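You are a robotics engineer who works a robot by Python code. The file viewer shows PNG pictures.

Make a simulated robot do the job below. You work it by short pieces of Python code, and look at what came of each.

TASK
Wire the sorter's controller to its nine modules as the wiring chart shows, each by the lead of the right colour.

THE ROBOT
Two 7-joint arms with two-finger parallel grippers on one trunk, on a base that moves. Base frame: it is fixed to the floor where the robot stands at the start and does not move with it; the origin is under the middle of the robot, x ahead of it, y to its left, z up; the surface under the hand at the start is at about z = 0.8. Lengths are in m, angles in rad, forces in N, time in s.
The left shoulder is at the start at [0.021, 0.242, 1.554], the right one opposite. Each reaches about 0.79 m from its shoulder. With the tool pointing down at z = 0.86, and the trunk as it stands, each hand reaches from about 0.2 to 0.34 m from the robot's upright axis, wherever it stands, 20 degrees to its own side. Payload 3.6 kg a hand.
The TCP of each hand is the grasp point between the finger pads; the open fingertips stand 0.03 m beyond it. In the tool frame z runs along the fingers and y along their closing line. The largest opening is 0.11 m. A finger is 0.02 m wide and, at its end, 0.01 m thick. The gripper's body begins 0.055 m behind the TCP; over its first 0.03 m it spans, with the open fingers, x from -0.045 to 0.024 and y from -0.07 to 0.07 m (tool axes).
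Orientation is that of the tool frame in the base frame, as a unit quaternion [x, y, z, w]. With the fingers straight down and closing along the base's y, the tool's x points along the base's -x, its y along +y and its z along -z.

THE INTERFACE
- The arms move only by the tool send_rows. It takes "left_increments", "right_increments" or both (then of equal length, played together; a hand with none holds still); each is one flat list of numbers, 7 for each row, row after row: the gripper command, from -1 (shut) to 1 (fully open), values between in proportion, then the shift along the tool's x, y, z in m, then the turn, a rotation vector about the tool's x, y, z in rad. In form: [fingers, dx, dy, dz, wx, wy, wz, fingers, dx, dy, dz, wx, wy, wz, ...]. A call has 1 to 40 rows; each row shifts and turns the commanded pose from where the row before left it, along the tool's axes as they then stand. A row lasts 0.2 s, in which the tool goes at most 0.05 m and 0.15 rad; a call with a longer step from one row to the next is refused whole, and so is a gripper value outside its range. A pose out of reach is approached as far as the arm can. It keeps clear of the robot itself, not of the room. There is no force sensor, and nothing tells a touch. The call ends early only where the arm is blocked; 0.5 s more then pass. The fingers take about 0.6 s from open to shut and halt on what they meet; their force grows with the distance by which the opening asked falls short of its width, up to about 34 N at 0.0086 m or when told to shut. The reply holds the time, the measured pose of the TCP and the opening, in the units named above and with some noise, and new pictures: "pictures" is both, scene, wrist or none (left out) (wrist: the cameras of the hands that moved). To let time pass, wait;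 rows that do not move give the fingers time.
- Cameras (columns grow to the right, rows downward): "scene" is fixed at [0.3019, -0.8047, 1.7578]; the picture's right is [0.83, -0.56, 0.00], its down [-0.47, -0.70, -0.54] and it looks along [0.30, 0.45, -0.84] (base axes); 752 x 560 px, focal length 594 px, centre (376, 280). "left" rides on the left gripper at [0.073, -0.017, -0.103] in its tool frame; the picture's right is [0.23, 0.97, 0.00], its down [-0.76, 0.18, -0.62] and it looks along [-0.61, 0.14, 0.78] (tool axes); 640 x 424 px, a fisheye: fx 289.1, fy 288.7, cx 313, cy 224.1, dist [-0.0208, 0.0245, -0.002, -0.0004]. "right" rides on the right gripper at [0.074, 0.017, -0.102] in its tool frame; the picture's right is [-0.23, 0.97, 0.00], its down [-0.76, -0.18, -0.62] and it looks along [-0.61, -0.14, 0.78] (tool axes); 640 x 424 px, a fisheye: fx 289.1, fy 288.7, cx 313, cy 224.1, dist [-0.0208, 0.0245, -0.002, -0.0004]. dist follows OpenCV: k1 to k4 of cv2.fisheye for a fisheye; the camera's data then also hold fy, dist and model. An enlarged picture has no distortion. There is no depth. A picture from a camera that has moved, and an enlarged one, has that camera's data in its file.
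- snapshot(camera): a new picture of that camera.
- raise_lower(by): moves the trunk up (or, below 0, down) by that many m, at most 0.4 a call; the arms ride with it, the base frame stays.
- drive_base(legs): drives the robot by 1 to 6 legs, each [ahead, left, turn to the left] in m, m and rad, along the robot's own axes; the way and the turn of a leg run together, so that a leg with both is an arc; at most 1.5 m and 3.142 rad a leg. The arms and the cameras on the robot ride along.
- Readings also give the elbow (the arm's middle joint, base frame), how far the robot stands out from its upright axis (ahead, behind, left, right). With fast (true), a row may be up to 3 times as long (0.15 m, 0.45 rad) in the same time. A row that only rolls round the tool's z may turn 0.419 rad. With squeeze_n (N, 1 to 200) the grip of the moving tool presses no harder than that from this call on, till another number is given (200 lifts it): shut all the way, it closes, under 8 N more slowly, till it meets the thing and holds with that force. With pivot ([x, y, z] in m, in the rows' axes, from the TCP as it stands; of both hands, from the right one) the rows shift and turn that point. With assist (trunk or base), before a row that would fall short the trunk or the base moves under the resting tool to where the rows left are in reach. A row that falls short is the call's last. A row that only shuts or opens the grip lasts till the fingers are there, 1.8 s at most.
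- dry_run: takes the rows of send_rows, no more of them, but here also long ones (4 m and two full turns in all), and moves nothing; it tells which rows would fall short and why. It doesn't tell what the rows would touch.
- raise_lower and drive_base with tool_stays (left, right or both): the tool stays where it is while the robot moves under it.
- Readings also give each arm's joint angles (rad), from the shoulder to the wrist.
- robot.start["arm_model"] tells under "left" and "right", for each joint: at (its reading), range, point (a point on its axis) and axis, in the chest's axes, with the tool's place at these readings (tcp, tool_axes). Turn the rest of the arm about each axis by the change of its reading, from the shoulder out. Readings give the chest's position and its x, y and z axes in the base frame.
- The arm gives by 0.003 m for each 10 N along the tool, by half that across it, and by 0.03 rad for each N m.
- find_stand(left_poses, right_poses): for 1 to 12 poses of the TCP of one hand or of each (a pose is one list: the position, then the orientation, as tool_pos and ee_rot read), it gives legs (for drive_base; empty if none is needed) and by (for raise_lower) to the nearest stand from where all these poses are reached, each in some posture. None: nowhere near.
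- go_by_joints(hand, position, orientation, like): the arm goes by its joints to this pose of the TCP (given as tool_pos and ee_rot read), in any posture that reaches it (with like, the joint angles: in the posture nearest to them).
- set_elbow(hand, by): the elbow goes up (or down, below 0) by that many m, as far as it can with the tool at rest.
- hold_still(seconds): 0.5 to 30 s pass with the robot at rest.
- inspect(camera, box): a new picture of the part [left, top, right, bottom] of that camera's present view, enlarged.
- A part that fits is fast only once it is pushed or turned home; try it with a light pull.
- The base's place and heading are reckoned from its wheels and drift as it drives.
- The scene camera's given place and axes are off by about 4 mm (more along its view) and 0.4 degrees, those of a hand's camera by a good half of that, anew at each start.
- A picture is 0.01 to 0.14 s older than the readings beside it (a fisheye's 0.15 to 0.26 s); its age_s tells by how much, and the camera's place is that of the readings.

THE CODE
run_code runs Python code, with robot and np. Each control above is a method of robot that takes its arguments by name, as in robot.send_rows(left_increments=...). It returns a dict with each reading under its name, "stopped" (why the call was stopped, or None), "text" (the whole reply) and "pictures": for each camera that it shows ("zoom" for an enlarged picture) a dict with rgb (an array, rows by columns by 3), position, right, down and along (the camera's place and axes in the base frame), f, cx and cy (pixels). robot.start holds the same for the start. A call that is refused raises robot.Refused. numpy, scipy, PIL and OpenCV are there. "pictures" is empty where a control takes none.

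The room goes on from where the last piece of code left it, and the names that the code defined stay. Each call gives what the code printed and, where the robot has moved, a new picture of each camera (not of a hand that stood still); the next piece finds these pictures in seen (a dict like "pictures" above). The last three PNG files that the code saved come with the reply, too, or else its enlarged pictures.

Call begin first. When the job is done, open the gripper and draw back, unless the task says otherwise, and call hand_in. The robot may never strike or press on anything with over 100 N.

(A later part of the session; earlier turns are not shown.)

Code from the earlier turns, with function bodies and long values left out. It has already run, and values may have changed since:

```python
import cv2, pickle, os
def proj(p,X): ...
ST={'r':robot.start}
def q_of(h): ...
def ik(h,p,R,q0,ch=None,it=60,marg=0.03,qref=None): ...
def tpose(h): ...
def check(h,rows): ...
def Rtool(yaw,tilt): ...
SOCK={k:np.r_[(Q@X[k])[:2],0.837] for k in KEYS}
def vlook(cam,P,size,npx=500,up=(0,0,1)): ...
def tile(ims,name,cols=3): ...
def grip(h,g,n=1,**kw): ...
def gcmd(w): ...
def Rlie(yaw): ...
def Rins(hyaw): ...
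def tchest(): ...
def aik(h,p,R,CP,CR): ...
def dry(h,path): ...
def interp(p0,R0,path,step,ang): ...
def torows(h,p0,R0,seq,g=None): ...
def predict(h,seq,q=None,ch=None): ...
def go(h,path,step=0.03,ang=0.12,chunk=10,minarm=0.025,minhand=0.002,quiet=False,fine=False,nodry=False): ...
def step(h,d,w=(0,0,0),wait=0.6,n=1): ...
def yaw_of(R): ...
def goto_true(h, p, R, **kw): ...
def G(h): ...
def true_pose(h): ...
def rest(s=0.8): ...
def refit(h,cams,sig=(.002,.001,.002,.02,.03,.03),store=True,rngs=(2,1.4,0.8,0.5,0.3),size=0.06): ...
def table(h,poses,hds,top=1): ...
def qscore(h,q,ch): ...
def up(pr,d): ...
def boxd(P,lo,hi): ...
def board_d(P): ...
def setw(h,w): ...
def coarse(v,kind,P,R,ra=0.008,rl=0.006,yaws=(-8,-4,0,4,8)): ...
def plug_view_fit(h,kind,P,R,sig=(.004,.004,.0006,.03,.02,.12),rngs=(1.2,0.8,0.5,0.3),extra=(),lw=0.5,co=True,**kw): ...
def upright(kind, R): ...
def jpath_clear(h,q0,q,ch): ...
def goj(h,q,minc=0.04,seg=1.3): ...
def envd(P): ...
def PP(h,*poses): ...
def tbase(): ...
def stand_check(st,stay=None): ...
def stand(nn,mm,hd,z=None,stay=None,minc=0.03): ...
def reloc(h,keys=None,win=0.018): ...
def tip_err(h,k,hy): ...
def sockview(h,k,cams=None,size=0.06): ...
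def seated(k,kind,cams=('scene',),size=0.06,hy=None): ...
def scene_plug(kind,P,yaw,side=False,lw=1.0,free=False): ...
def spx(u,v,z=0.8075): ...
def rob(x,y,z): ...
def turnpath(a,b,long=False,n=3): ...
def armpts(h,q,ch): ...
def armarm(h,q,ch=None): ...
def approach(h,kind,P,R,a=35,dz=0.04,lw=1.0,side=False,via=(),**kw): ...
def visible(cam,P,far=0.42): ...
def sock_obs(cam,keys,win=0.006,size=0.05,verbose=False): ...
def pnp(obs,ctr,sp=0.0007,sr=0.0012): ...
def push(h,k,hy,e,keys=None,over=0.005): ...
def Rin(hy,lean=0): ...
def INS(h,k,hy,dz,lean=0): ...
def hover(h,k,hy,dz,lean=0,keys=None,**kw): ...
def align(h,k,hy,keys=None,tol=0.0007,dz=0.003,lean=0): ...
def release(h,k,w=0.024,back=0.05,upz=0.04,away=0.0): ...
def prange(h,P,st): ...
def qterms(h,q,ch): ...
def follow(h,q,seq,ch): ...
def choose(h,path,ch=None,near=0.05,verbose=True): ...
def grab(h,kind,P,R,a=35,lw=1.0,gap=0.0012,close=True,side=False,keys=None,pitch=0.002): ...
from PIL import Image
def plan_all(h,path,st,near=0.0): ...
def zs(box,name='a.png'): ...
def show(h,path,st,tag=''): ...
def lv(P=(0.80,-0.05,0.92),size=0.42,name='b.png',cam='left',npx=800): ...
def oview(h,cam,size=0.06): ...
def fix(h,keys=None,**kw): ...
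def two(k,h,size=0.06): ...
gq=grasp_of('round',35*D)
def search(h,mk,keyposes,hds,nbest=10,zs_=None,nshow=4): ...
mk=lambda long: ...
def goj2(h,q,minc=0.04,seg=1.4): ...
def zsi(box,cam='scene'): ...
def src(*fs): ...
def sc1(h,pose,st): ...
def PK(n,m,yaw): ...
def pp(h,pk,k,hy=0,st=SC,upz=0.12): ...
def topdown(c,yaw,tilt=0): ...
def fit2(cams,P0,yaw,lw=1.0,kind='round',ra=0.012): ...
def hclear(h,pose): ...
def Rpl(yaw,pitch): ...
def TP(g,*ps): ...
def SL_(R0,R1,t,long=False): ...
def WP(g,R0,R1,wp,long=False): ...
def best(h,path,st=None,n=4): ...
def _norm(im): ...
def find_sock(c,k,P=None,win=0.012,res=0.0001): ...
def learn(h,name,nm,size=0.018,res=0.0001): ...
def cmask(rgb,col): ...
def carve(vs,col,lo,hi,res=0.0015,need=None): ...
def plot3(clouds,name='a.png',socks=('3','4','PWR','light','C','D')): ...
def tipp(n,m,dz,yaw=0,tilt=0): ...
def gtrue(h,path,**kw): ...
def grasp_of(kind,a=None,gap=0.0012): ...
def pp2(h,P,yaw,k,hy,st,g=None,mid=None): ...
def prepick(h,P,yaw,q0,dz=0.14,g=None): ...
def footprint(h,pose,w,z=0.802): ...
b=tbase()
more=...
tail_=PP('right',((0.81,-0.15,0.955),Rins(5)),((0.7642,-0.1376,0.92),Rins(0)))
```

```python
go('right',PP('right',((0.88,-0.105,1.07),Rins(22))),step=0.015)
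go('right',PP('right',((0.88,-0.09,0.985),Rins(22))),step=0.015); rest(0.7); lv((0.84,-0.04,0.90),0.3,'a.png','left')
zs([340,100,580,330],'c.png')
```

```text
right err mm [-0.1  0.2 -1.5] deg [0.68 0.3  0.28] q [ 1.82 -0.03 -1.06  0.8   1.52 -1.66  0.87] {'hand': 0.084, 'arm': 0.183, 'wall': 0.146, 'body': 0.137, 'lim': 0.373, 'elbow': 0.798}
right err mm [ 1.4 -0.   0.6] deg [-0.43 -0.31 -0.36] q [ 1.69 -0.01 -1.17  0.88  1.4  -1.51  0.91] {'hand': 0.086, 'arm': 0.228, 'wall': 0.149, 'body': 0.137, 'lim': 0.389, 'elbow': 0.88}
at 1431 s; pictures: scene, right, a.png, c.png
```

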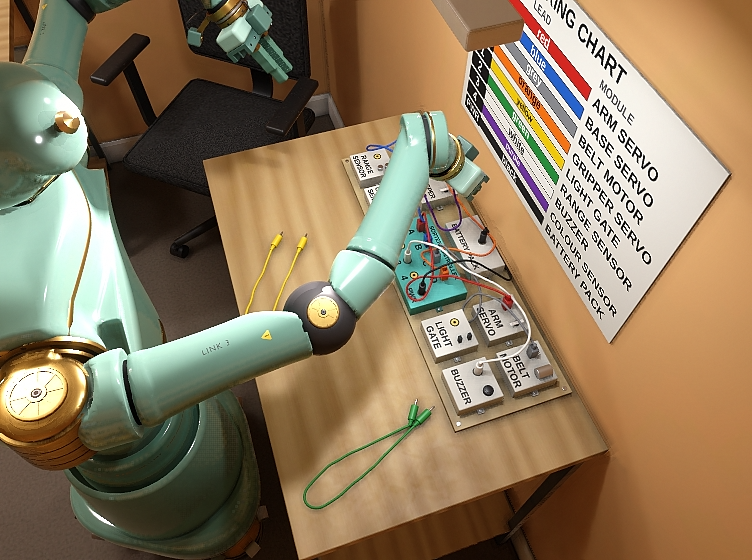

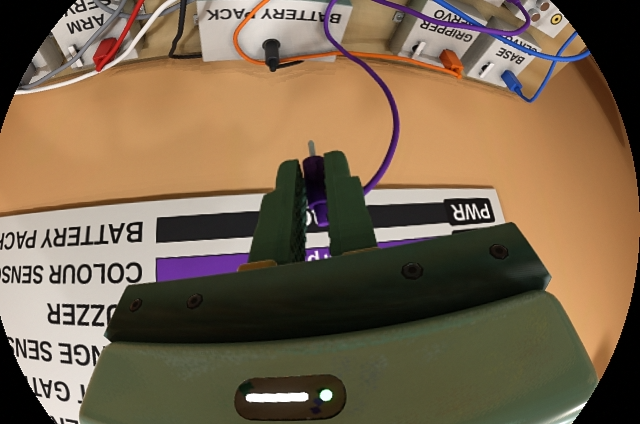

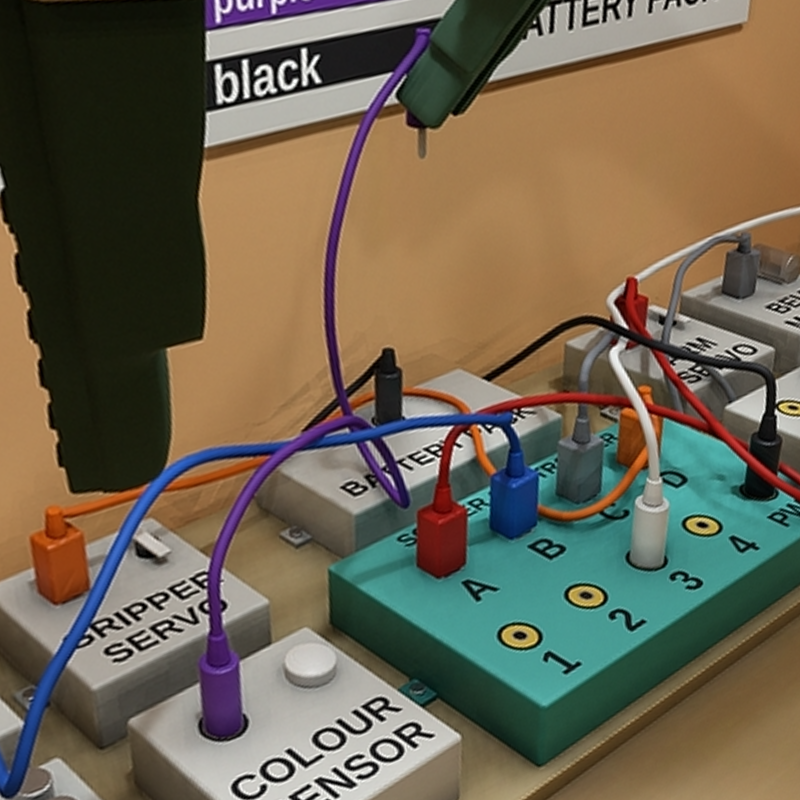

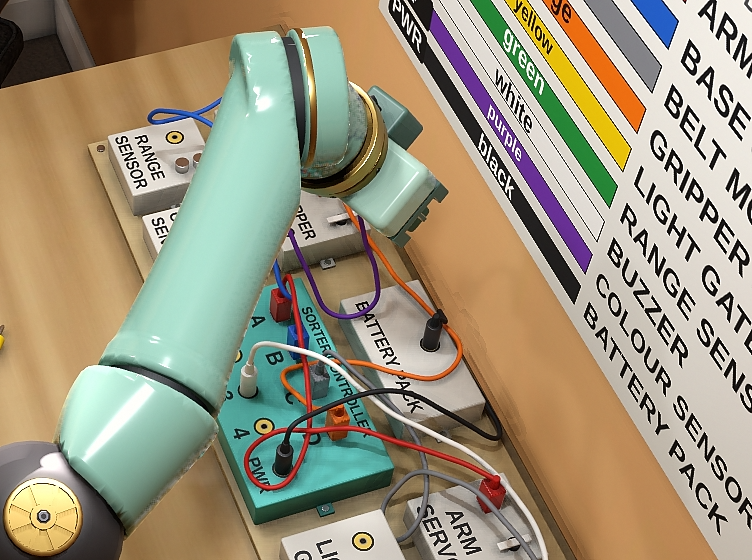

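```python
go('right',PP('right',((0.86,-0.13,0.95),Rins(15)),((0.80,-0.14,0.945),Rins(5)),((0.76,-0.1376,0.92),Rins(0)),((0.762,-0.1376,0.878),Rins(0))),step=0.015); rest(0.7)
K4=['2','1','light','4']
fix('right',K4)
ims=refit('right',['right'],sig=(0.0005,0.001,0.0005,0.001,0.01,0.03),store=True)
lv((0.79,-0.10,0.87),0.22,'a.png','left'); lv((0.77,-0.135,0.86),0.12,'b.png','right')
```

```text
right err mm [ 0.3 -0.9 -0.3] deg [ 0.21  0.16 -0.16] q [ 1.48  0.26 -1.38  1.62  1.28 -1.86  1.9 ] {'hand': 0.096, 'arm': 0.179, 'wall': 0.275, 'body': 0.176, 'lim': 0.656, 'elbow': 1.62}
fix right ['2', '1', 'light', '4'] [-0.8 -0.4 -0.3  0.3  0.3 -1.9] res 0.03
refit: shift mm [-0.04  0.16 -0.1 ] turn deg [ 0.  -0.   0.4] res 0.017 in tool [ 0.0026 -0.0006  0.0379]
at 1436 s; pictures: scene, right, a.png, b.png
```

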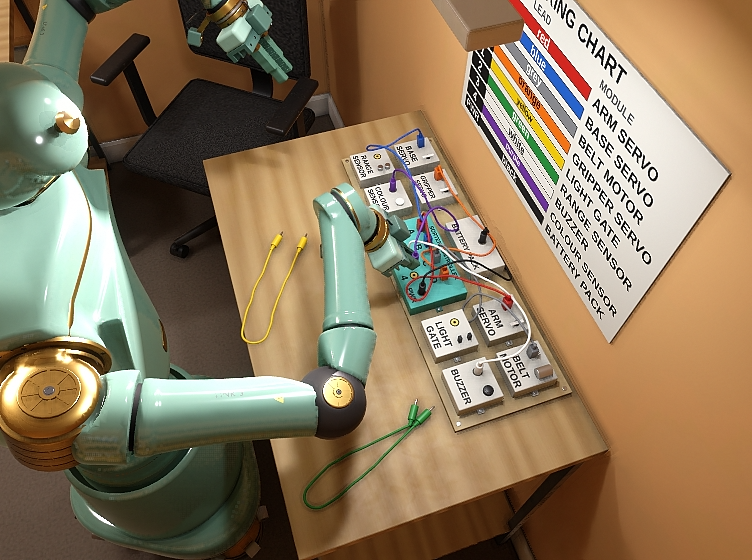

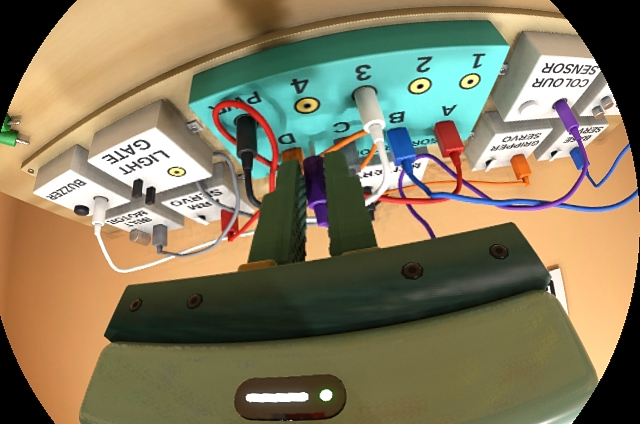

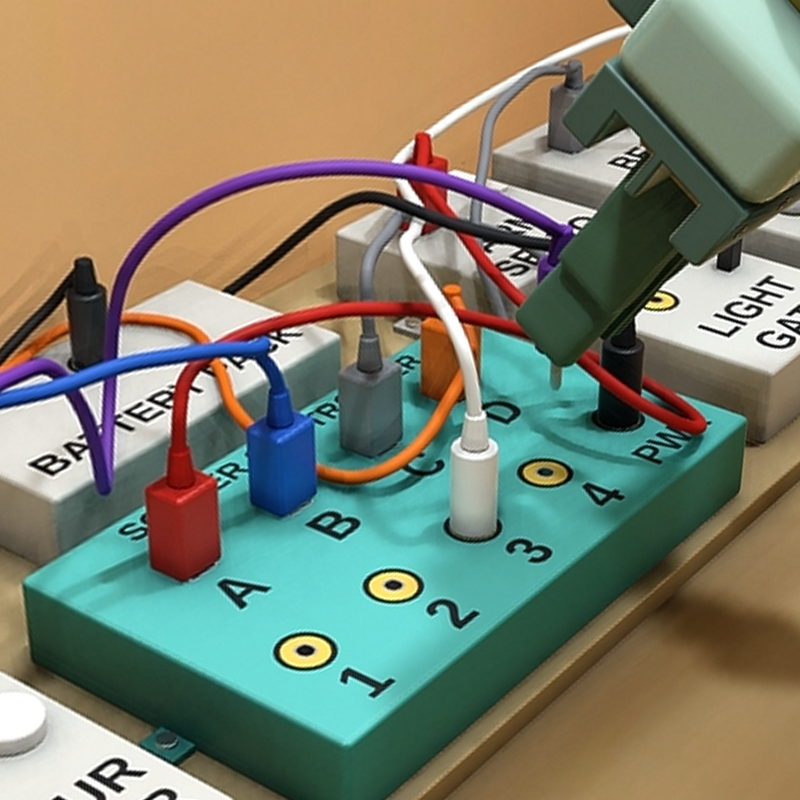

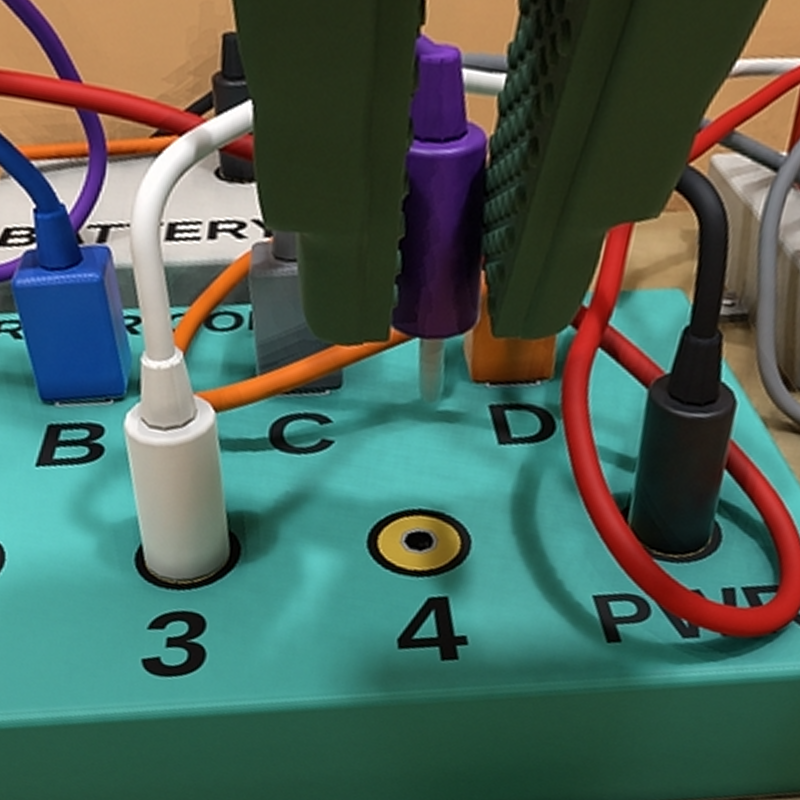

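```python
K4=['2','1','light']
goto_true('right',*INS('right','4',0,0.008),step=0.008,quiet=True); rest(); fix('right',K4); tip_err('right','4',0)
e=align('right','4',0,K4,tol=0.0006)
ims=sockview('right','4',['right'],size=0.05)
e=push('right','4',0,e,K4)
rest(); fix('right',K4); tip_err('right','4',0)
tile(ims+sockview('right','4',['right'],size=0.05),'a.png')
```

```text
fix right ['2', '1', 'light'] [ 0.5 -1.4  0.1  0.3  0.1 -1.4] res 0.03
tip off socket mm [ 0.53 -0.08  8.51] tilt/turn deg [-0.2 -0.2  0. ]
fix right ['2', '1', 'light'] [-0.   0.4 -0.8  1.3  0.2 -1.3] res 0.03
tip off socket mm [ 0.15 -0.78  2.7 ] tilt/turn deg [-0.3 -0.1  0. ]
fix right ['2', '1', 'light'] [-1.7 -1.6 -0.2  0.2  0.2 -1.9] res 0.04
tip off socket mm [-0.26  0.13  2.97] tilt/turn deg [0.4 0.3 0. ]
fix right ['2', '1', 'light'] [-0.3 -0.6 -0.9  0.9  0.3 -1.7] res 0.03
  asked -4.5 tip off socket mm [-0.4  -0.12 -3.77] tilt/turn deg [0.3 0.  0. ]
fix right ['2', '1', 'light'] [-0.5 -2.2  0.9 -0.4 -0.1 -1.3] res 0.03
  asked -13.7 tip off socket mm [-0.35 -0.11 -9.68] tilt/turn deg [ 0.4 -0.3  0. ]
fix right ['2', '1', 'light'] [-0.1 -0.1 -1.   0.8  0.2 -0.3] res 0.02
  asked -18.7 tip off socket mm [ -0.22   0.03 -13.96] tilt/turn deg [ 0.3 -0.3  0. ]
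fix right ['2', '1', 'light'] [-0.9 -1.2 -0.8  0.4  0.2 -0.9] res 0.01
  asked -11.7 tip off socket mm [ -0.38  -0.02 -13.88] tilt/turn deg [0.3 0.8 0. ]
  after light pull: moved 0.08 mm
fix right ['2', '1', 'light'] [ 0.1 -1.   0.4  0.3  0.  -0.9] res 0.02
tip off socket mm [ -0.32  -0.04 -13.88] tilt/turn deg [0.3 0.5 0. ]
at 1448 s; pictures: scene, right, a.png
```

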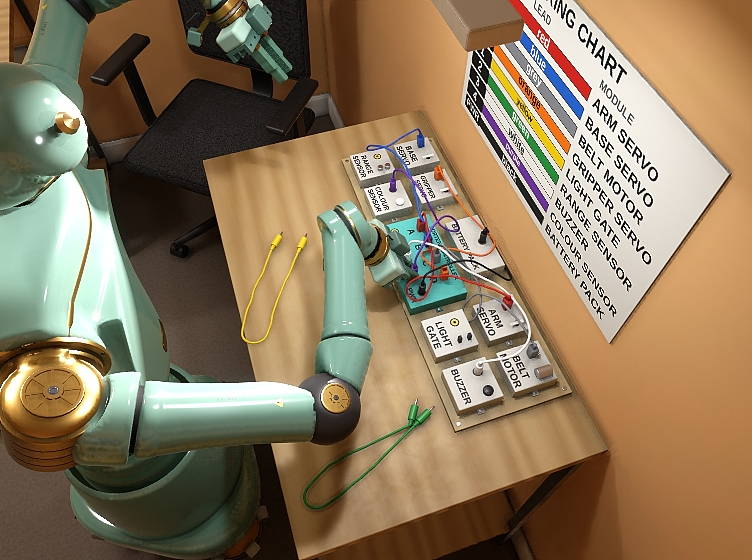

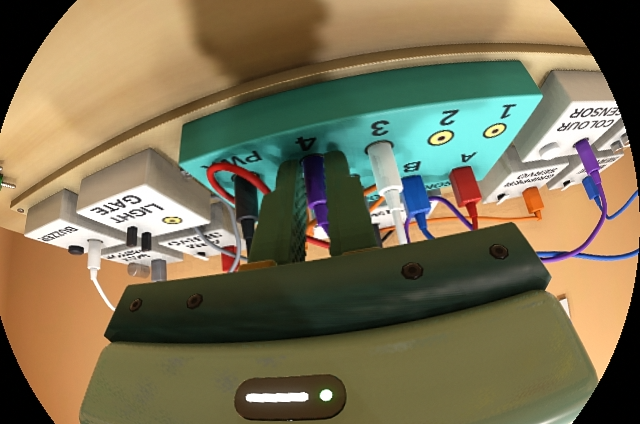

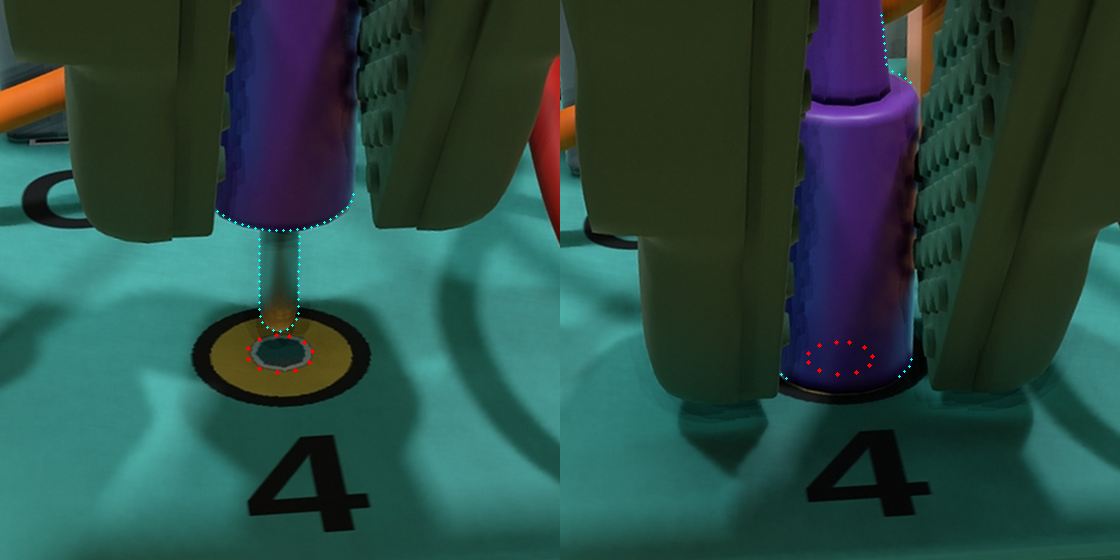

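```python
release('right','4',w=0.018,back=0.06,upz=0.02)
go('right',[(np.array([0.735,-0.10,0.93]),Rtool(0,35))],quiet=True); rest(); fix('right',['1','2','light','c2'])
ims=[learn('right',k,(0.7475,SOCK[k[1]][1]),size=0.016) for k in ('d1','d2','d3','d4')]
Image.fromarray(np.hstack(ims)).save('b.png')
b=tbase(); go('right',[(np.array([0.70,-0.15,1.0]),Rtool(0,35))],quiet=True); stand(b[0],b[1],b[2],1.2,stay='both')
zs([290,380,450,520],'a.png')
```

```text
width 0.0179 [ 0.71   -0.1362  0.9385]
fix right ['1', '2', 'light', 'c2'] [-0.1 -0.7 -0.1  0.4  0.  -1. ] res 0.02
{'left': (True, {'hand': 0.214, 'arm': 0.222, 'wall': 0.382, 'body': 0.277, 'lim': 0.42, 'elbow': 2.086, 'tip': 0.203}), 'right': (True, {'hand': 0.191, 'arm': 0.231, 'wall': 0.316, 'body': 0.183, 'lim': 0.708, 'elbow': 1.717, 'tip': 0.069})}
stand [ 0.145 -0.116  0.197  1.197] {'left': ([1.82, 1.44, -1.55, 2.11, 1.91, -1.27, 0.52], {'hand': 0.216, 'arm': 0.224, 'wall': 0.384, 'body': 0.277, 'lim': 0.401, 'elbow': 2.112}), 'right': ([1.44, 0.31, -1.38, 1.73, 1.37, -1.94, 1.96], {'hand': 0.19, 'arm': 0.258, 'wall': 0.315, 'body': 0.183, 'lim': 0.708, 'elbow': 1.733})}
at 1457 s; pictures: scene, right, b.png, a.png
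```

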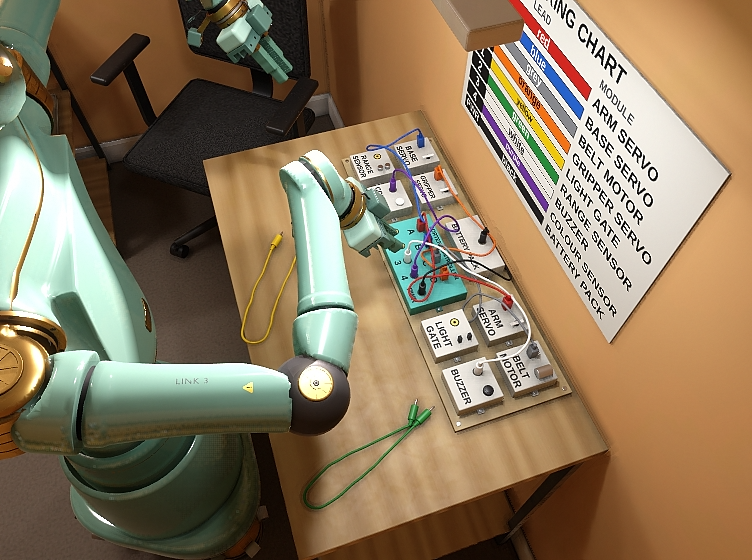

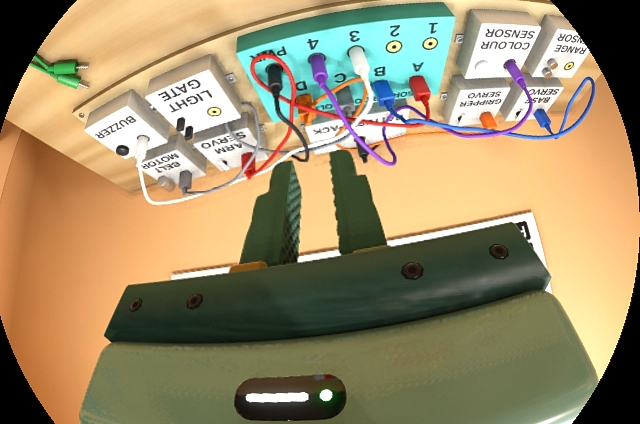

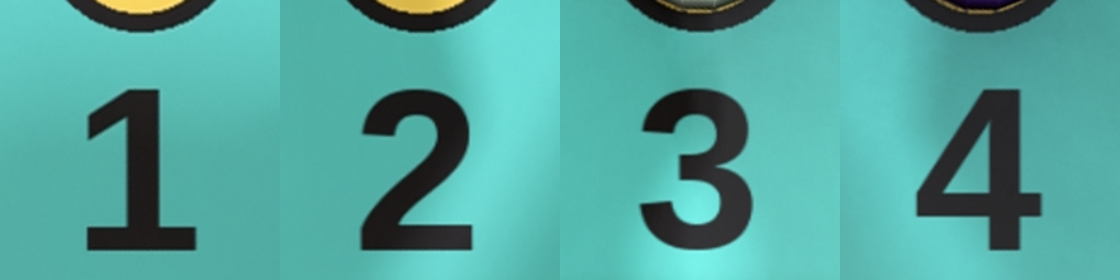

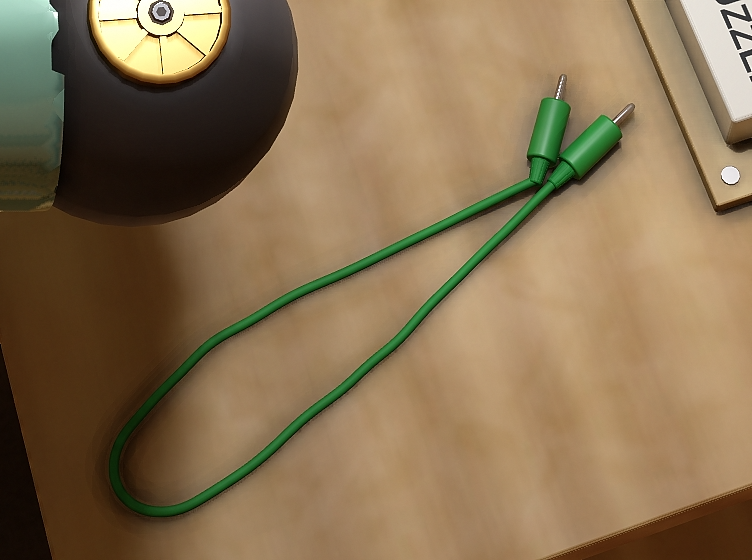

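```python
zp=lambda u,v:spx(290+u*160/752*(752/752) if False else 276+u*188/752,380+v*140/560)
print(zp(555,100),zp(613,122))
Pg1,Rg1,im1=scene_plug('round',[*zp(555,100)[:2],0.8064],55,lw=0.6)
Pg2,Rg2,im2=scene_plug('round',[*zp(613,122)[:2],0.8064],20,lw=0.6)
tile([im1,im2],'a.png')
```

```text
[ 0.6815 -0.3664  0.8075] [ 0.7011 -0.3832  0.8075]
plug [ 0.6815 -0.3679  0.8063] yaw 55.5 pitch -1.4 roll -4.2 res 0.030
plug [ 0.7001 -0.3846  0.8064] yaw 25.6 pitch -0.5 roll -0.3 res 0.031
at 1457 s; pictures: a.png
```

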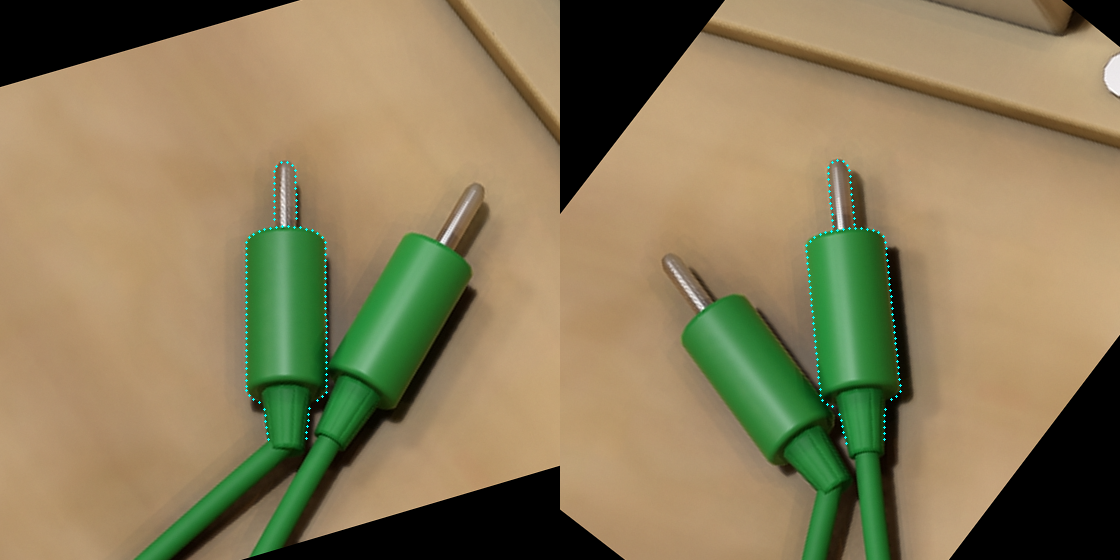

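```python
setw('right',0.0165)
lat=np.cross([0,0,1.],Rg1[:,0]); ct=Pg1+0.005*Rg1[:,0]+0.0005*lat
a=topdown(ct,55.5); b2=topdown([0.655,-0.29],45)
print(follow('right',q_of('right'),interp(*tpose('right'),[up(a,0.14),a,b2],.04,.15),tchest()),hclear('right',a))
go('right',[up(a,0.14),up(a,0.022)]); rest(); fix('right',['bu','er','ga','ht'])
Pg1,Rg1,ims=plug_view_fit('right','round',Pg1,Rg1,lw=0.6,co=False)
lat=np.cross([0,0,1.],Rg1[:,0]); ct=Pg1+0.005*Rg1[:,0]+0.0005*lat; a=topdown(ct,yaw_of(Rg1))
v=vlook('right',ct,0.09,700,up=Rg1[:,0]); im=v['rgb'].copy()
for f in footprint('right',up(a,0.005),0.0165): cv2.polylines(im,[proj(v,f).astype(np.int32)],True,(255,0,0),1)
tile(ims+[cv2.resize(im,(560,560))],'a.png')
```

```text
((2.09, 'lim', 0.07), array([ 1.1602,  0.5624, -1.311 ,  1.5121,  1.6824, -1.8062,  0.6897])) (0.0494, 1, array([ 0.743, -0.379,  0.887]), array([-0.021, -0.058, -0.055,  0.   ]))
right err mm [-1.   1.7  2. ] deg [ 0.07 -0.09 -0.01] q [ 1.2   0.67 -1.25  1.44  1.75 -1.82  0.32] {'hand': 0.061, 'arm': 0.151, 'wall': 0.225, 'body': 0.224, 'lim': 1.047, 'elbow': 1.438}
fix right ['er'] [-0.3 -0.2 -0.3  0.   0.1 -0.1] res 0.0
plug [ 0.6815 -0.3681  0.8064] yaw 55.1 pitch -1.4 roll -4.4 res 0.029
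at 1463 s; pictures: scene, right, a.png
```

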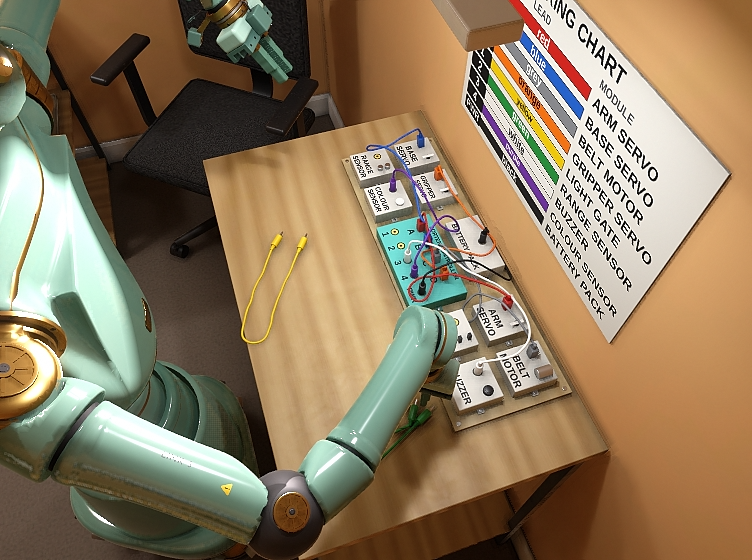

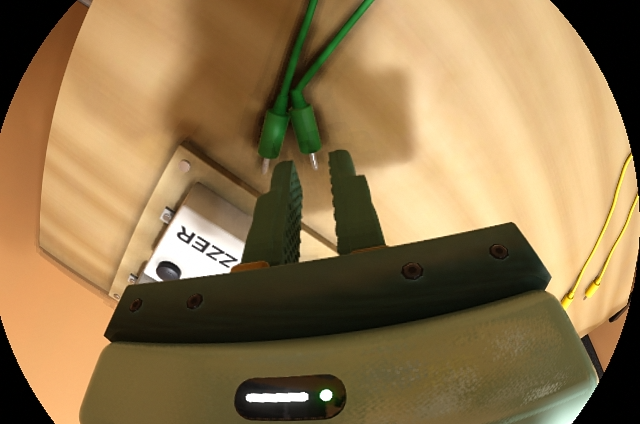

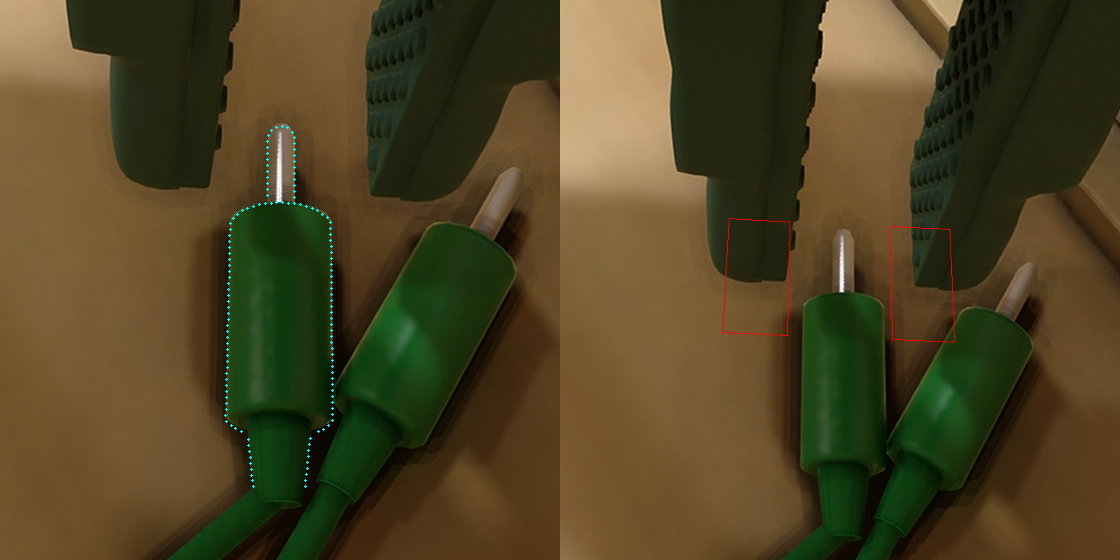

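```python
ct=Pg1+0.006*Rg1[:,0]+0.0003*lat; a=up(topdown(ct,yaw_of(Rg1)),0.001); b2=up(topdown([0.665,-0.29],45),0.002)
gtrue('right',[up(a,0.012),a],step=0.004,quiet=True); rest(); print(true_pose('right')[0],tpose('right')[0],a[0])
grip('right',gcmd(0.008),3); print(ST['r']['right_width'])
gtrue('right',[b2],step=0.008,quiet=True); rest()
setw('right',0.026); rest(); step('right',[0,0,0.08],n=4,wait=1)
lv((0.64,-0.34,0.806),0.22,'a.png','right')
```

```text
[ 0.6857 -0.3627  0.8321] [ 0.6857 -0.3627  0.8321] [ 0.6847 -0.363   0.8325]
0.0119
at 1474 s; pictures: scene, right, a.png
```

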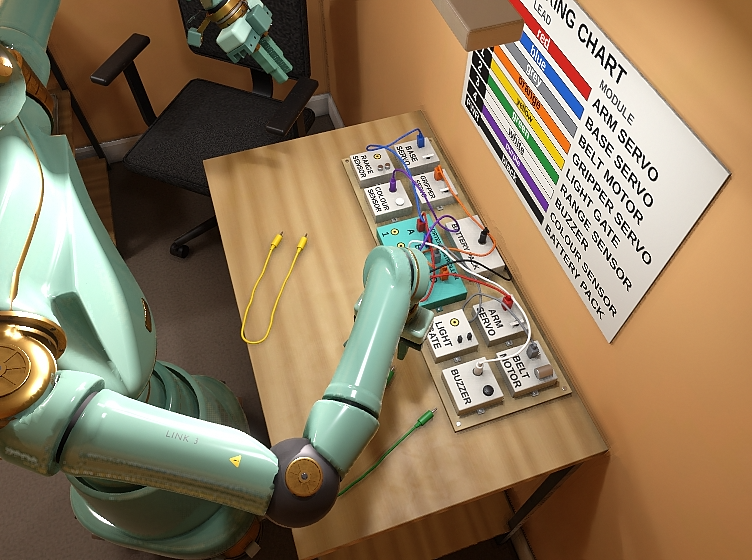

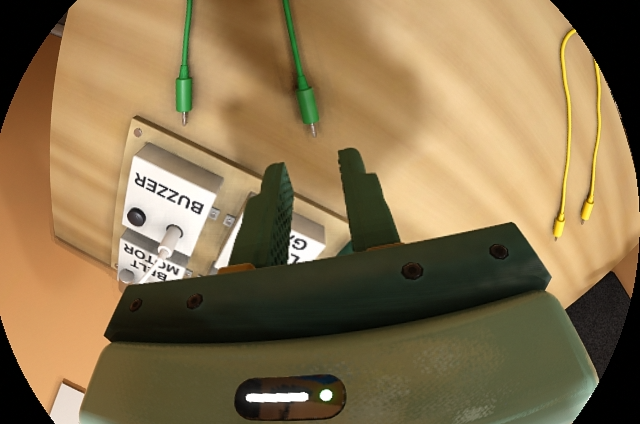

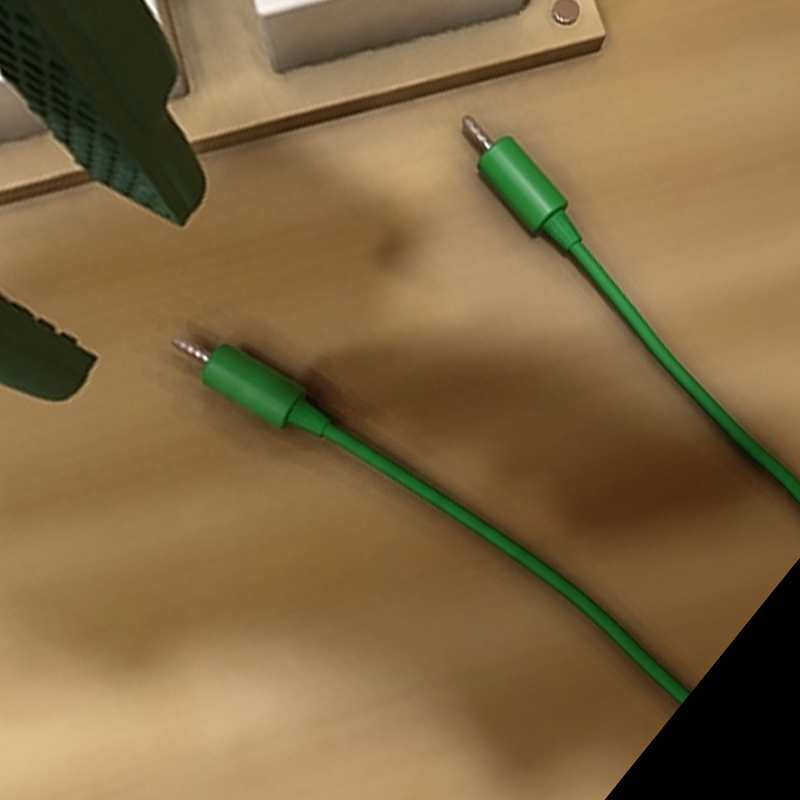

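```python
fix('right',['bu','er','ga','ht'])
Pg1,Rg1,i1=fit2(('right',),[0.661,-0.294],45,lw=0.6); Pg2,Rg2,i2=fit2(('right',),[0.70,-0.385],24,lw=0.6); tile(i1+i2,'a.png')
for P,R in ((Pg1,Rg1),(Pg2,Rg2)):
    wp=[(P[0],P[1],0.8064,0),(P[0],P[1],0.90,0),(0.70,-0.32,1.0,0.33),(0.70,-0.30,1.08,0.66),(0.68,-0.25,1.18,1),(0.63,-0.08,1.22,1)]
    for long in (False,True): print(yaw_of(R),long); o=best('right',WP(gq,Rlie(yaw_of(R)),Rins(15),wp,long),n=2)
```

```text
fix right ['bu', 'er'] [-0.5 -0.5 -0.1 -0.5  0.2  0.2] res 0.03
plug [ 0.6633 -0.296   0.8063] yaw 43.3 pitch -2.5 res 0.019
plug [ 0.7024 -0.3882  0.8062] yaw 22.8 pitch 0.4 res 0.010
43.332044567041464 False
   (0.84, 'lim', 0.74) [ 0.54  0.94 -0.93  1.82 -2.34  0.45 -0.15] [ 2.21  0.22 -1.43  1.71 -2.24  1.89 -2.47]
   (0.74, 'lim', 0.74) [ 0.42  0.88 -0.75  1.82 -2.3   0.55 -0.32] [ 2.17  0.21 -1.38  1.71 -2.31  1.95 -2.51]
43.332044567041464 True
   (0.6, 'sing', 0.0) [ 1.25  1.01 -1.87  1.82 -0.2  -0.23 -1.6 ] [ 2.29  0.22 -1.52  1.71  2.13 -1.77  1.82]
   (0.6, 'sing', 0.0) [ 1.07  1.03 -1.63  1.82  0.27 -0.23 -2.15] [ 2.1   0.19 -1.3   1.71  2.11 -2.06  1.95]
22.795285413922535 False
   (0.56, 'lim', 0.09) [ 0.22  0.73 -0.36  1.78 -2.63  0.7  -0.16] [ 2.13  0.2  -1.33  1.71 -2.38  2.02 -2.55]
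   (0.54, 'lim', 0.05) [ 0.27  0.82 -0.49  1.78 -2.66  0.63  0.01] [ 2.15  0.21 -1.36  1.71 -2.33  1.98 -2.53]
22.795285413922535 True
   (0.78, 'lim', 0.32) [ 1.4   1.05 -2.06  1.78 -0.3  -0.48 -1.1 ] [ 2.4   0.22 -1.64  1.71  2.15 -1.63  1.76]
   (0.78, 'lim', 0.32) [ 1.21  1.08 -1.81  1.78 -0.15 -0.44 -1.37] [ 2.26  0.22 -1.48  1.71  2.12 -1.82  1.85]
at 1474 s; pictures: a.png
```

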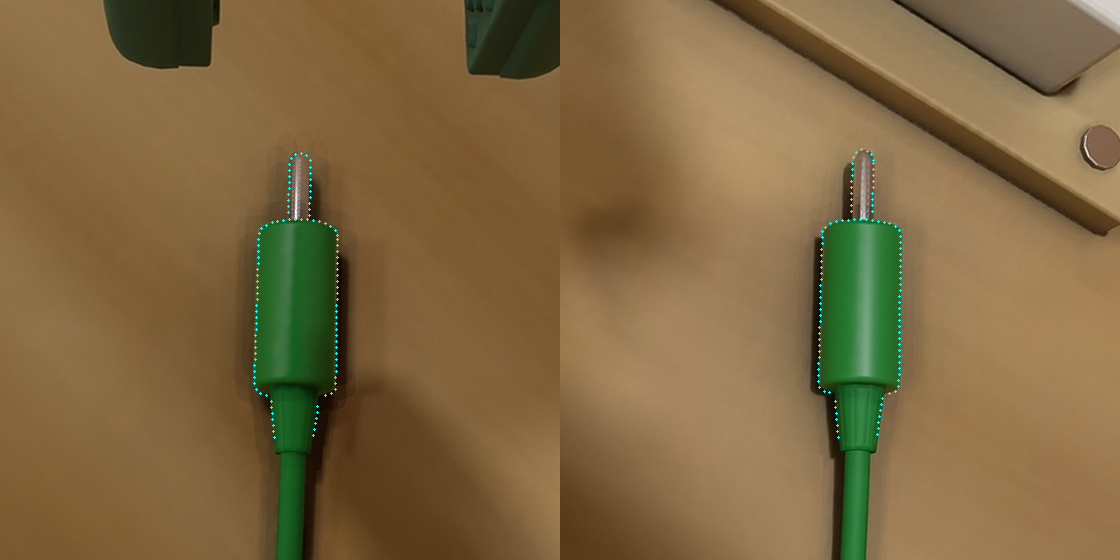

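```python
def gpath(g,P,R): 
    return TP(g,(P[0],P[1],0.8064,yaw_of(R),0),(P[0]-0.005,P[1],0.87,yaw_of(R),0),(0.70,-0.34,0.90,-30,0))+WP(g,Rlie(-30),Rins(0),[(0.70,-0.32,1.0,0.35),(0.70,-0.30,1.09,0.7),(0.67,-0.26,1.20,1)])+TP(g,(0.63,-0.08,1.22,195,90))
o=best('right',gpath(gq,Pg2,Rg2),n=6)
o=best('right',gpath(gq,Pg1,Rg1),n=3)
```

```text
(0.96, 'sing', 0.0) [ 1.4   1.05 -2.06  1.78 -0.3  -0.48 -1.1 ] [ 2.11  0.2  -1.31  1.71  2.11 -2.05  1.95]
   (0.4, 'lim', 0.09) [ 1.55  0.99 -2.28  1.78 -0.4  -0.54 -0.87] [ 2.24  0.22 -1.46  1.71  2.12 -1.85  1.86]
   (0.32, 'lim', 0.43) [ 1.21  1.08 -1.81  1.78 -0.15 -0.44 -1.37] [ 1.97  0.15 -1.15  1.71  2.12 -2.29  2.06]
   (-1, 'fail', 0.7) [ 1.55  0.99 -2.28  1.78  2.46  0.54  2.  ] [ 1.54  0.49 -0.88  1.91  2.83  2.83  2.52]
   (-1, 'fail', 0.7) [ 1.4   1.05 -2.06  1.78  2.6   0.48  1.8 ] [ 1.54  0.49 -0.88  1.91  2.83  2.83  2.52]
   (-1, 'fail', 0.13) [ 0.35  0.9  -0.63  1.78 -2.72  0.56  0.21] [ 0.06  0.77 -0.13  2.04 -2.83  1.05  0.06]
   (0.58, 'lim', 0.12) [ 1.42  0.97 -2.1   1.82 -0.54 -0.28 -1.14] [ 2.18  0.21 -1.39  1.71  2.11 -1.94  1.9 ]
   (0.45, 'lim', 0.48) [ 1.25  1.01 -1.87  1.82 -0.2  -0.23 -1.6 ] [ 1.98  0.15 -1.16  1.71  2.12 -2.27  2.05]
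   (0.11, 'lim', 0.12) [ 1.56  0.91 -2.29  1.82 -0.73 -0.36 -0.83] [ 2.29  0.22 -1.52  1.71  2.13 -1.77  1.82]
at 1474 s; pictures: none, as the robot has not moved
```

```python
go('right',[(np.array([0.68,-0.34,1.0]),tpose('right')[1])],quiet=True)
prepick('right',Pg2,yaw_of(Rg2),[1.4,1.05,-2.06,1.78,-0.3,-0.48,-1.1],dz=0.13)
Pg2,Rg2,ims=approach('right','round',Pg2,Rg2,lw=0.6); tile(ims,'a.png')
grab('right','round',Pg2,Rg2,lw=0.6,gap=0.0009,keys=['bu','er','ga','ht','light'])
gp=gpath(G('right'),Pg2,Rg2)
go('right',gp[1:2],step=0.015)
print(follow('right',q_of('right'),interp(*tpose('right'),gp[2:],.04,.15),tchest()))
```

```text
right by joints [ 1.9   1.21 -2.26  2.08  0.36 -0.52 -1.61] off 0.11 {'hand': 0.158, 'arm': 0.221, 'wall': 0.38, 'body': 0.271, 'lim': 0.302, 'elbow': 2.082}
right err mm [ 1.3 -0.5  0. ] deg [ 0.05 -0.02 -0.06] q [ 1.45  1.12 -2.03  1.89 -0.08 -0.5  -1.31] {'hand': 0.063, 'arm': 0.126, 'wall': 0.38, 'body': 0.264, 'lim': 0.534, 'elbow': 1.89}
fix right ['light', '2'] [-1.  -1.3 -0.6  1.8  0.6 -0.3] res 0.03
plug [ 0.7031 -0.388   0.8064] yaw 22.6 pitch -0.1 roll 0.6 res 0.046
fix right ['bu', 'er', 'ga', 'ht', 'light'] [-2.4 -1.4  1.7 -0.1 -0.7 -1.9] res 0.28
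plug [ 0.7021 -0.3885  0.8066] yaw 22.5 pitch -0.0 roll 0.0 res 0.042
right err mm [-1.7 -1.2 -0.8] deg [-0.13 -0.33  0.21] q [ 1.27  1.06 -1.93  1.78 -0.26 -0.49 -1.2 ] {'hand': 0.022, 'arm': 0.084, 'wall': 0.381, 'body': 0.259, 'lim': 0.634, 'elbow': 1.784}
fix right ['bu', 'er', 'ga', 'ht', 'light'] [-0.5 -2.   0.4 -1.2 -0.1 -2.3] res 0.37
off target mm [0.2 0.3 0.8]
fix right ['bu', 'er', 'ga', 'ht', 'light'] [-1.2 -0.4  0.2 -2.1 -0.  -0.7] res 0.29
plug [ 0.7015 -0.3887  0.8066] yaw 22.3 pitch -0.0 roll 0.0 res 0.012
width 0.0114 in tool [ 0.0022 -0.0005  0.0381] nominal [0.0025 0.     0.0383] axis [0.5671 0.0036 0.8237] nominal [0.5736 0.     0.8192]
right err mm [-0.1  0.1 -3. ] deg [ 0.02  0.08 -0.21] q [ 1.51  1.16 -2.05  1.96 -0.   -0.51 -1.38] {'hand': 0.083, 'arm': 0.145, 'wall': 0.385, 'body': 0.267, 'lim': 0.52, 'elbow': 1.955}
((0.7, 'lim', 0.41), array([ 2.0094,  0.1621, -1.2136,  1.721 ,  2.121 , -2.2052,  2.0333]))
at 1488 s; pictures: scene, right, a.png
```

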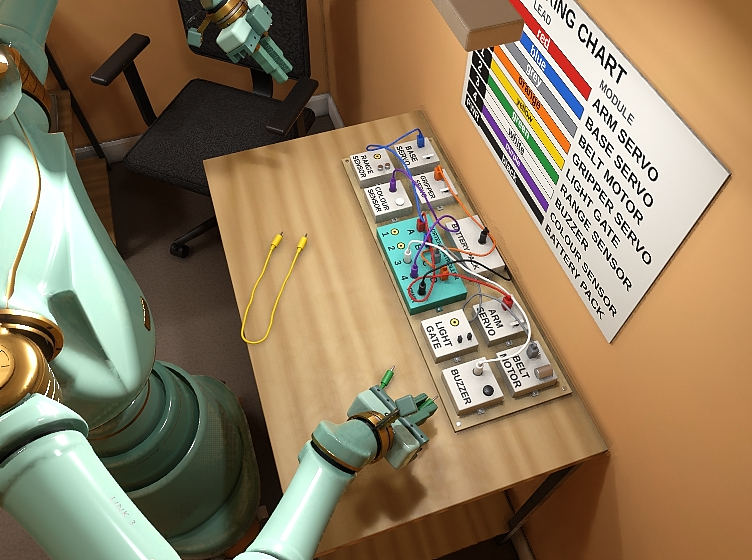

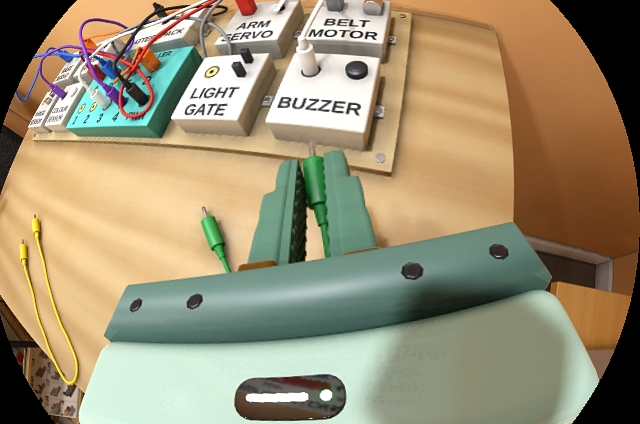

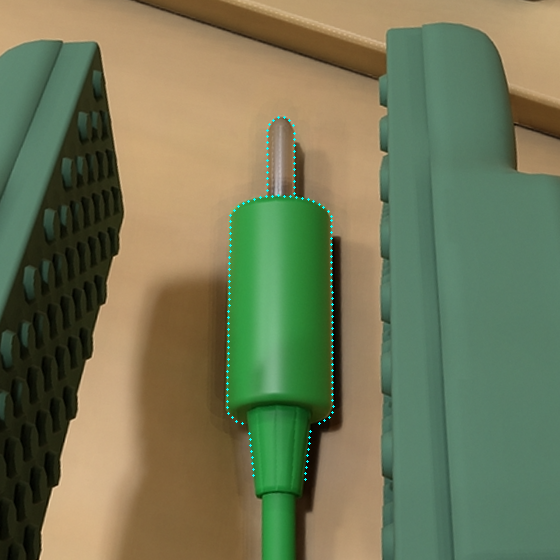

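```python
go('left',[(np.array([0.62,0.26,0.98]),Rtool(-75,50))],quiet=True)
g_=G('right'); path=TP(g_,(0.70,-0.34,0.90,-30,0))+WP(g_,Rlie(-30),Rins(0),[(0.70,-0.32,1.0,0.35),(0.68,-0.31,1.10,0.7),(0.635,-0.28,1.24,1)])
path2=TP(g_,(0.63,-0.10,1.23,195,90))
print(follow('right',q_of('right'),interp(*tpose('right'),path+path2,.04,.15),tchest()))
go('right',path,step=0.02); rest(1.5)
lv((0.66,-0.25,0.9),0.45,'a.png','left')
```

```text
((0.69, 'lim', 0.44), array([ 2.0491,  0.2279, -1.2272,  1.7504,  2.1568, -2.1746,  1.9988]))
right err mm [-0.4  1.1  0.8] deg [-0.16  0.11  0.37] q [ 2.2   0.7  -1.36  1.96  2.3  -2.16  2.  ] {'hand': 0.087, 'arm': 0.087, 'wall': 0.401, 'body': 0.192, 'lim': 0.548, 'elbow': 1.965}
at 1500 s; pictures: scene, right, left, a.png
```

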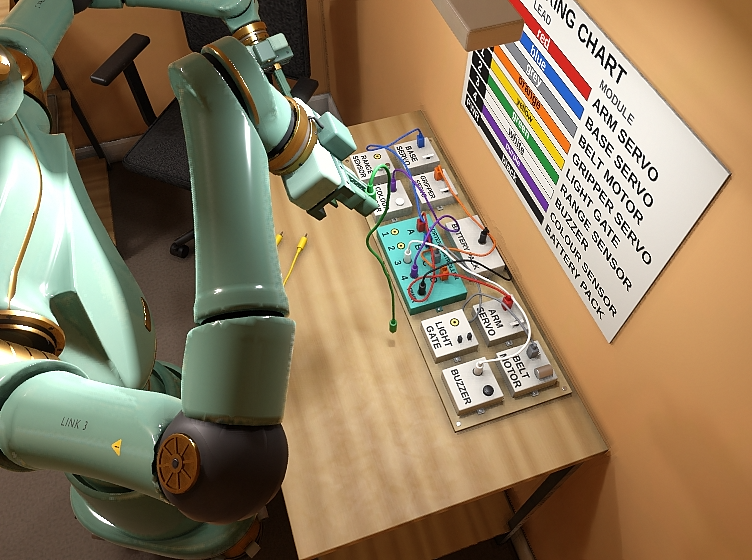

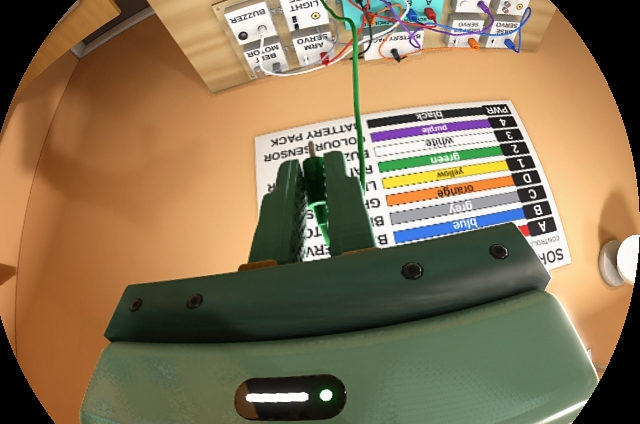

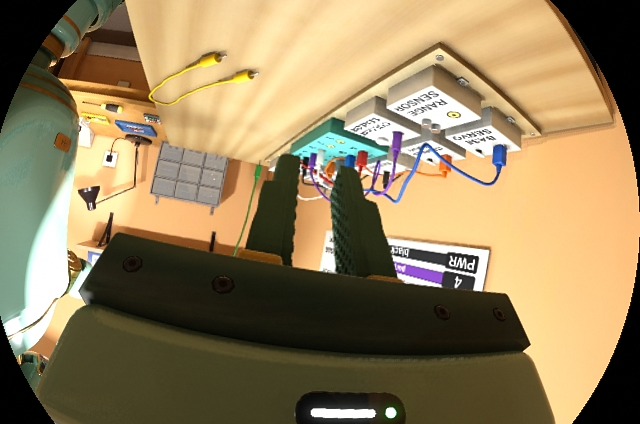

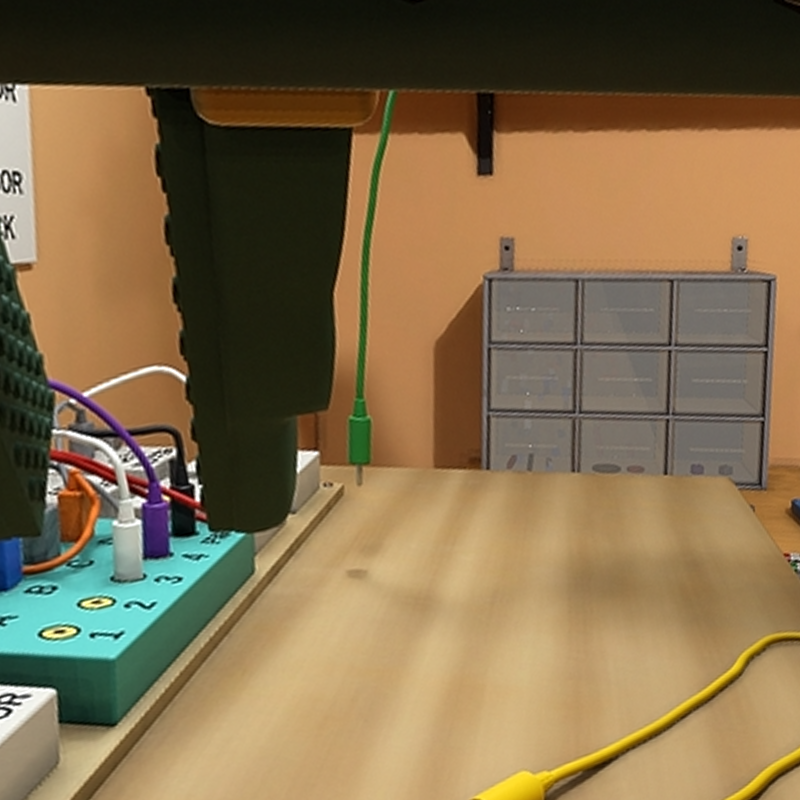

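```python
go('right',PP('right',((0.625,-0.08,1.22),Rins(15))),step=0.015,quiet=True); rest(2.5)
lay=PP('right',((0.622,-0.085,1.185),Rins(15)),((0.592,-0.125,1.145),Rins(20)),((0.585,-0.18,1.09),Rins(25)),((0.62,-0.26,1.01),Rins(15)))
print(follow('right',q_of('right'),interp(*tpose('right'),lay,.04,.15),tchest()))
go('right',lay,step=0.012); rest(2)
go('left',[(np.array([0.66,0.10,0.97]),Rtool(-70,30))],quiet=True); rest(); fix('left',['1','2','c1','c2','d3'])
lv((0.63,-0.04,0.81),0.2,'a.png','left')
```

```text
((0.46, 'lim', 0.75), array([ 1.4913,  0.8481, -1.3367,  2.3402,  1.5237, -1.8116,  1.7563]))
right err mm [ 0.5 -0.3  0. ] deg [-0.21  0.31  0.42] q [ 1.49  0.85 -1.33  2.34  1.54 -1.82  1.75] {'hand': 0.269, 'arm': 0.269, 'wall': 0.412, 'body': 0.162, 'lim': 0.174, 'elbow': 2.339}
fix left ['c1', 'c2', 'd3'] [-0.5 -0.8  0.4  0.5 -0.  -2.1] res 0.02
at 1519 s; pictures: scene, right, left, a.png
```

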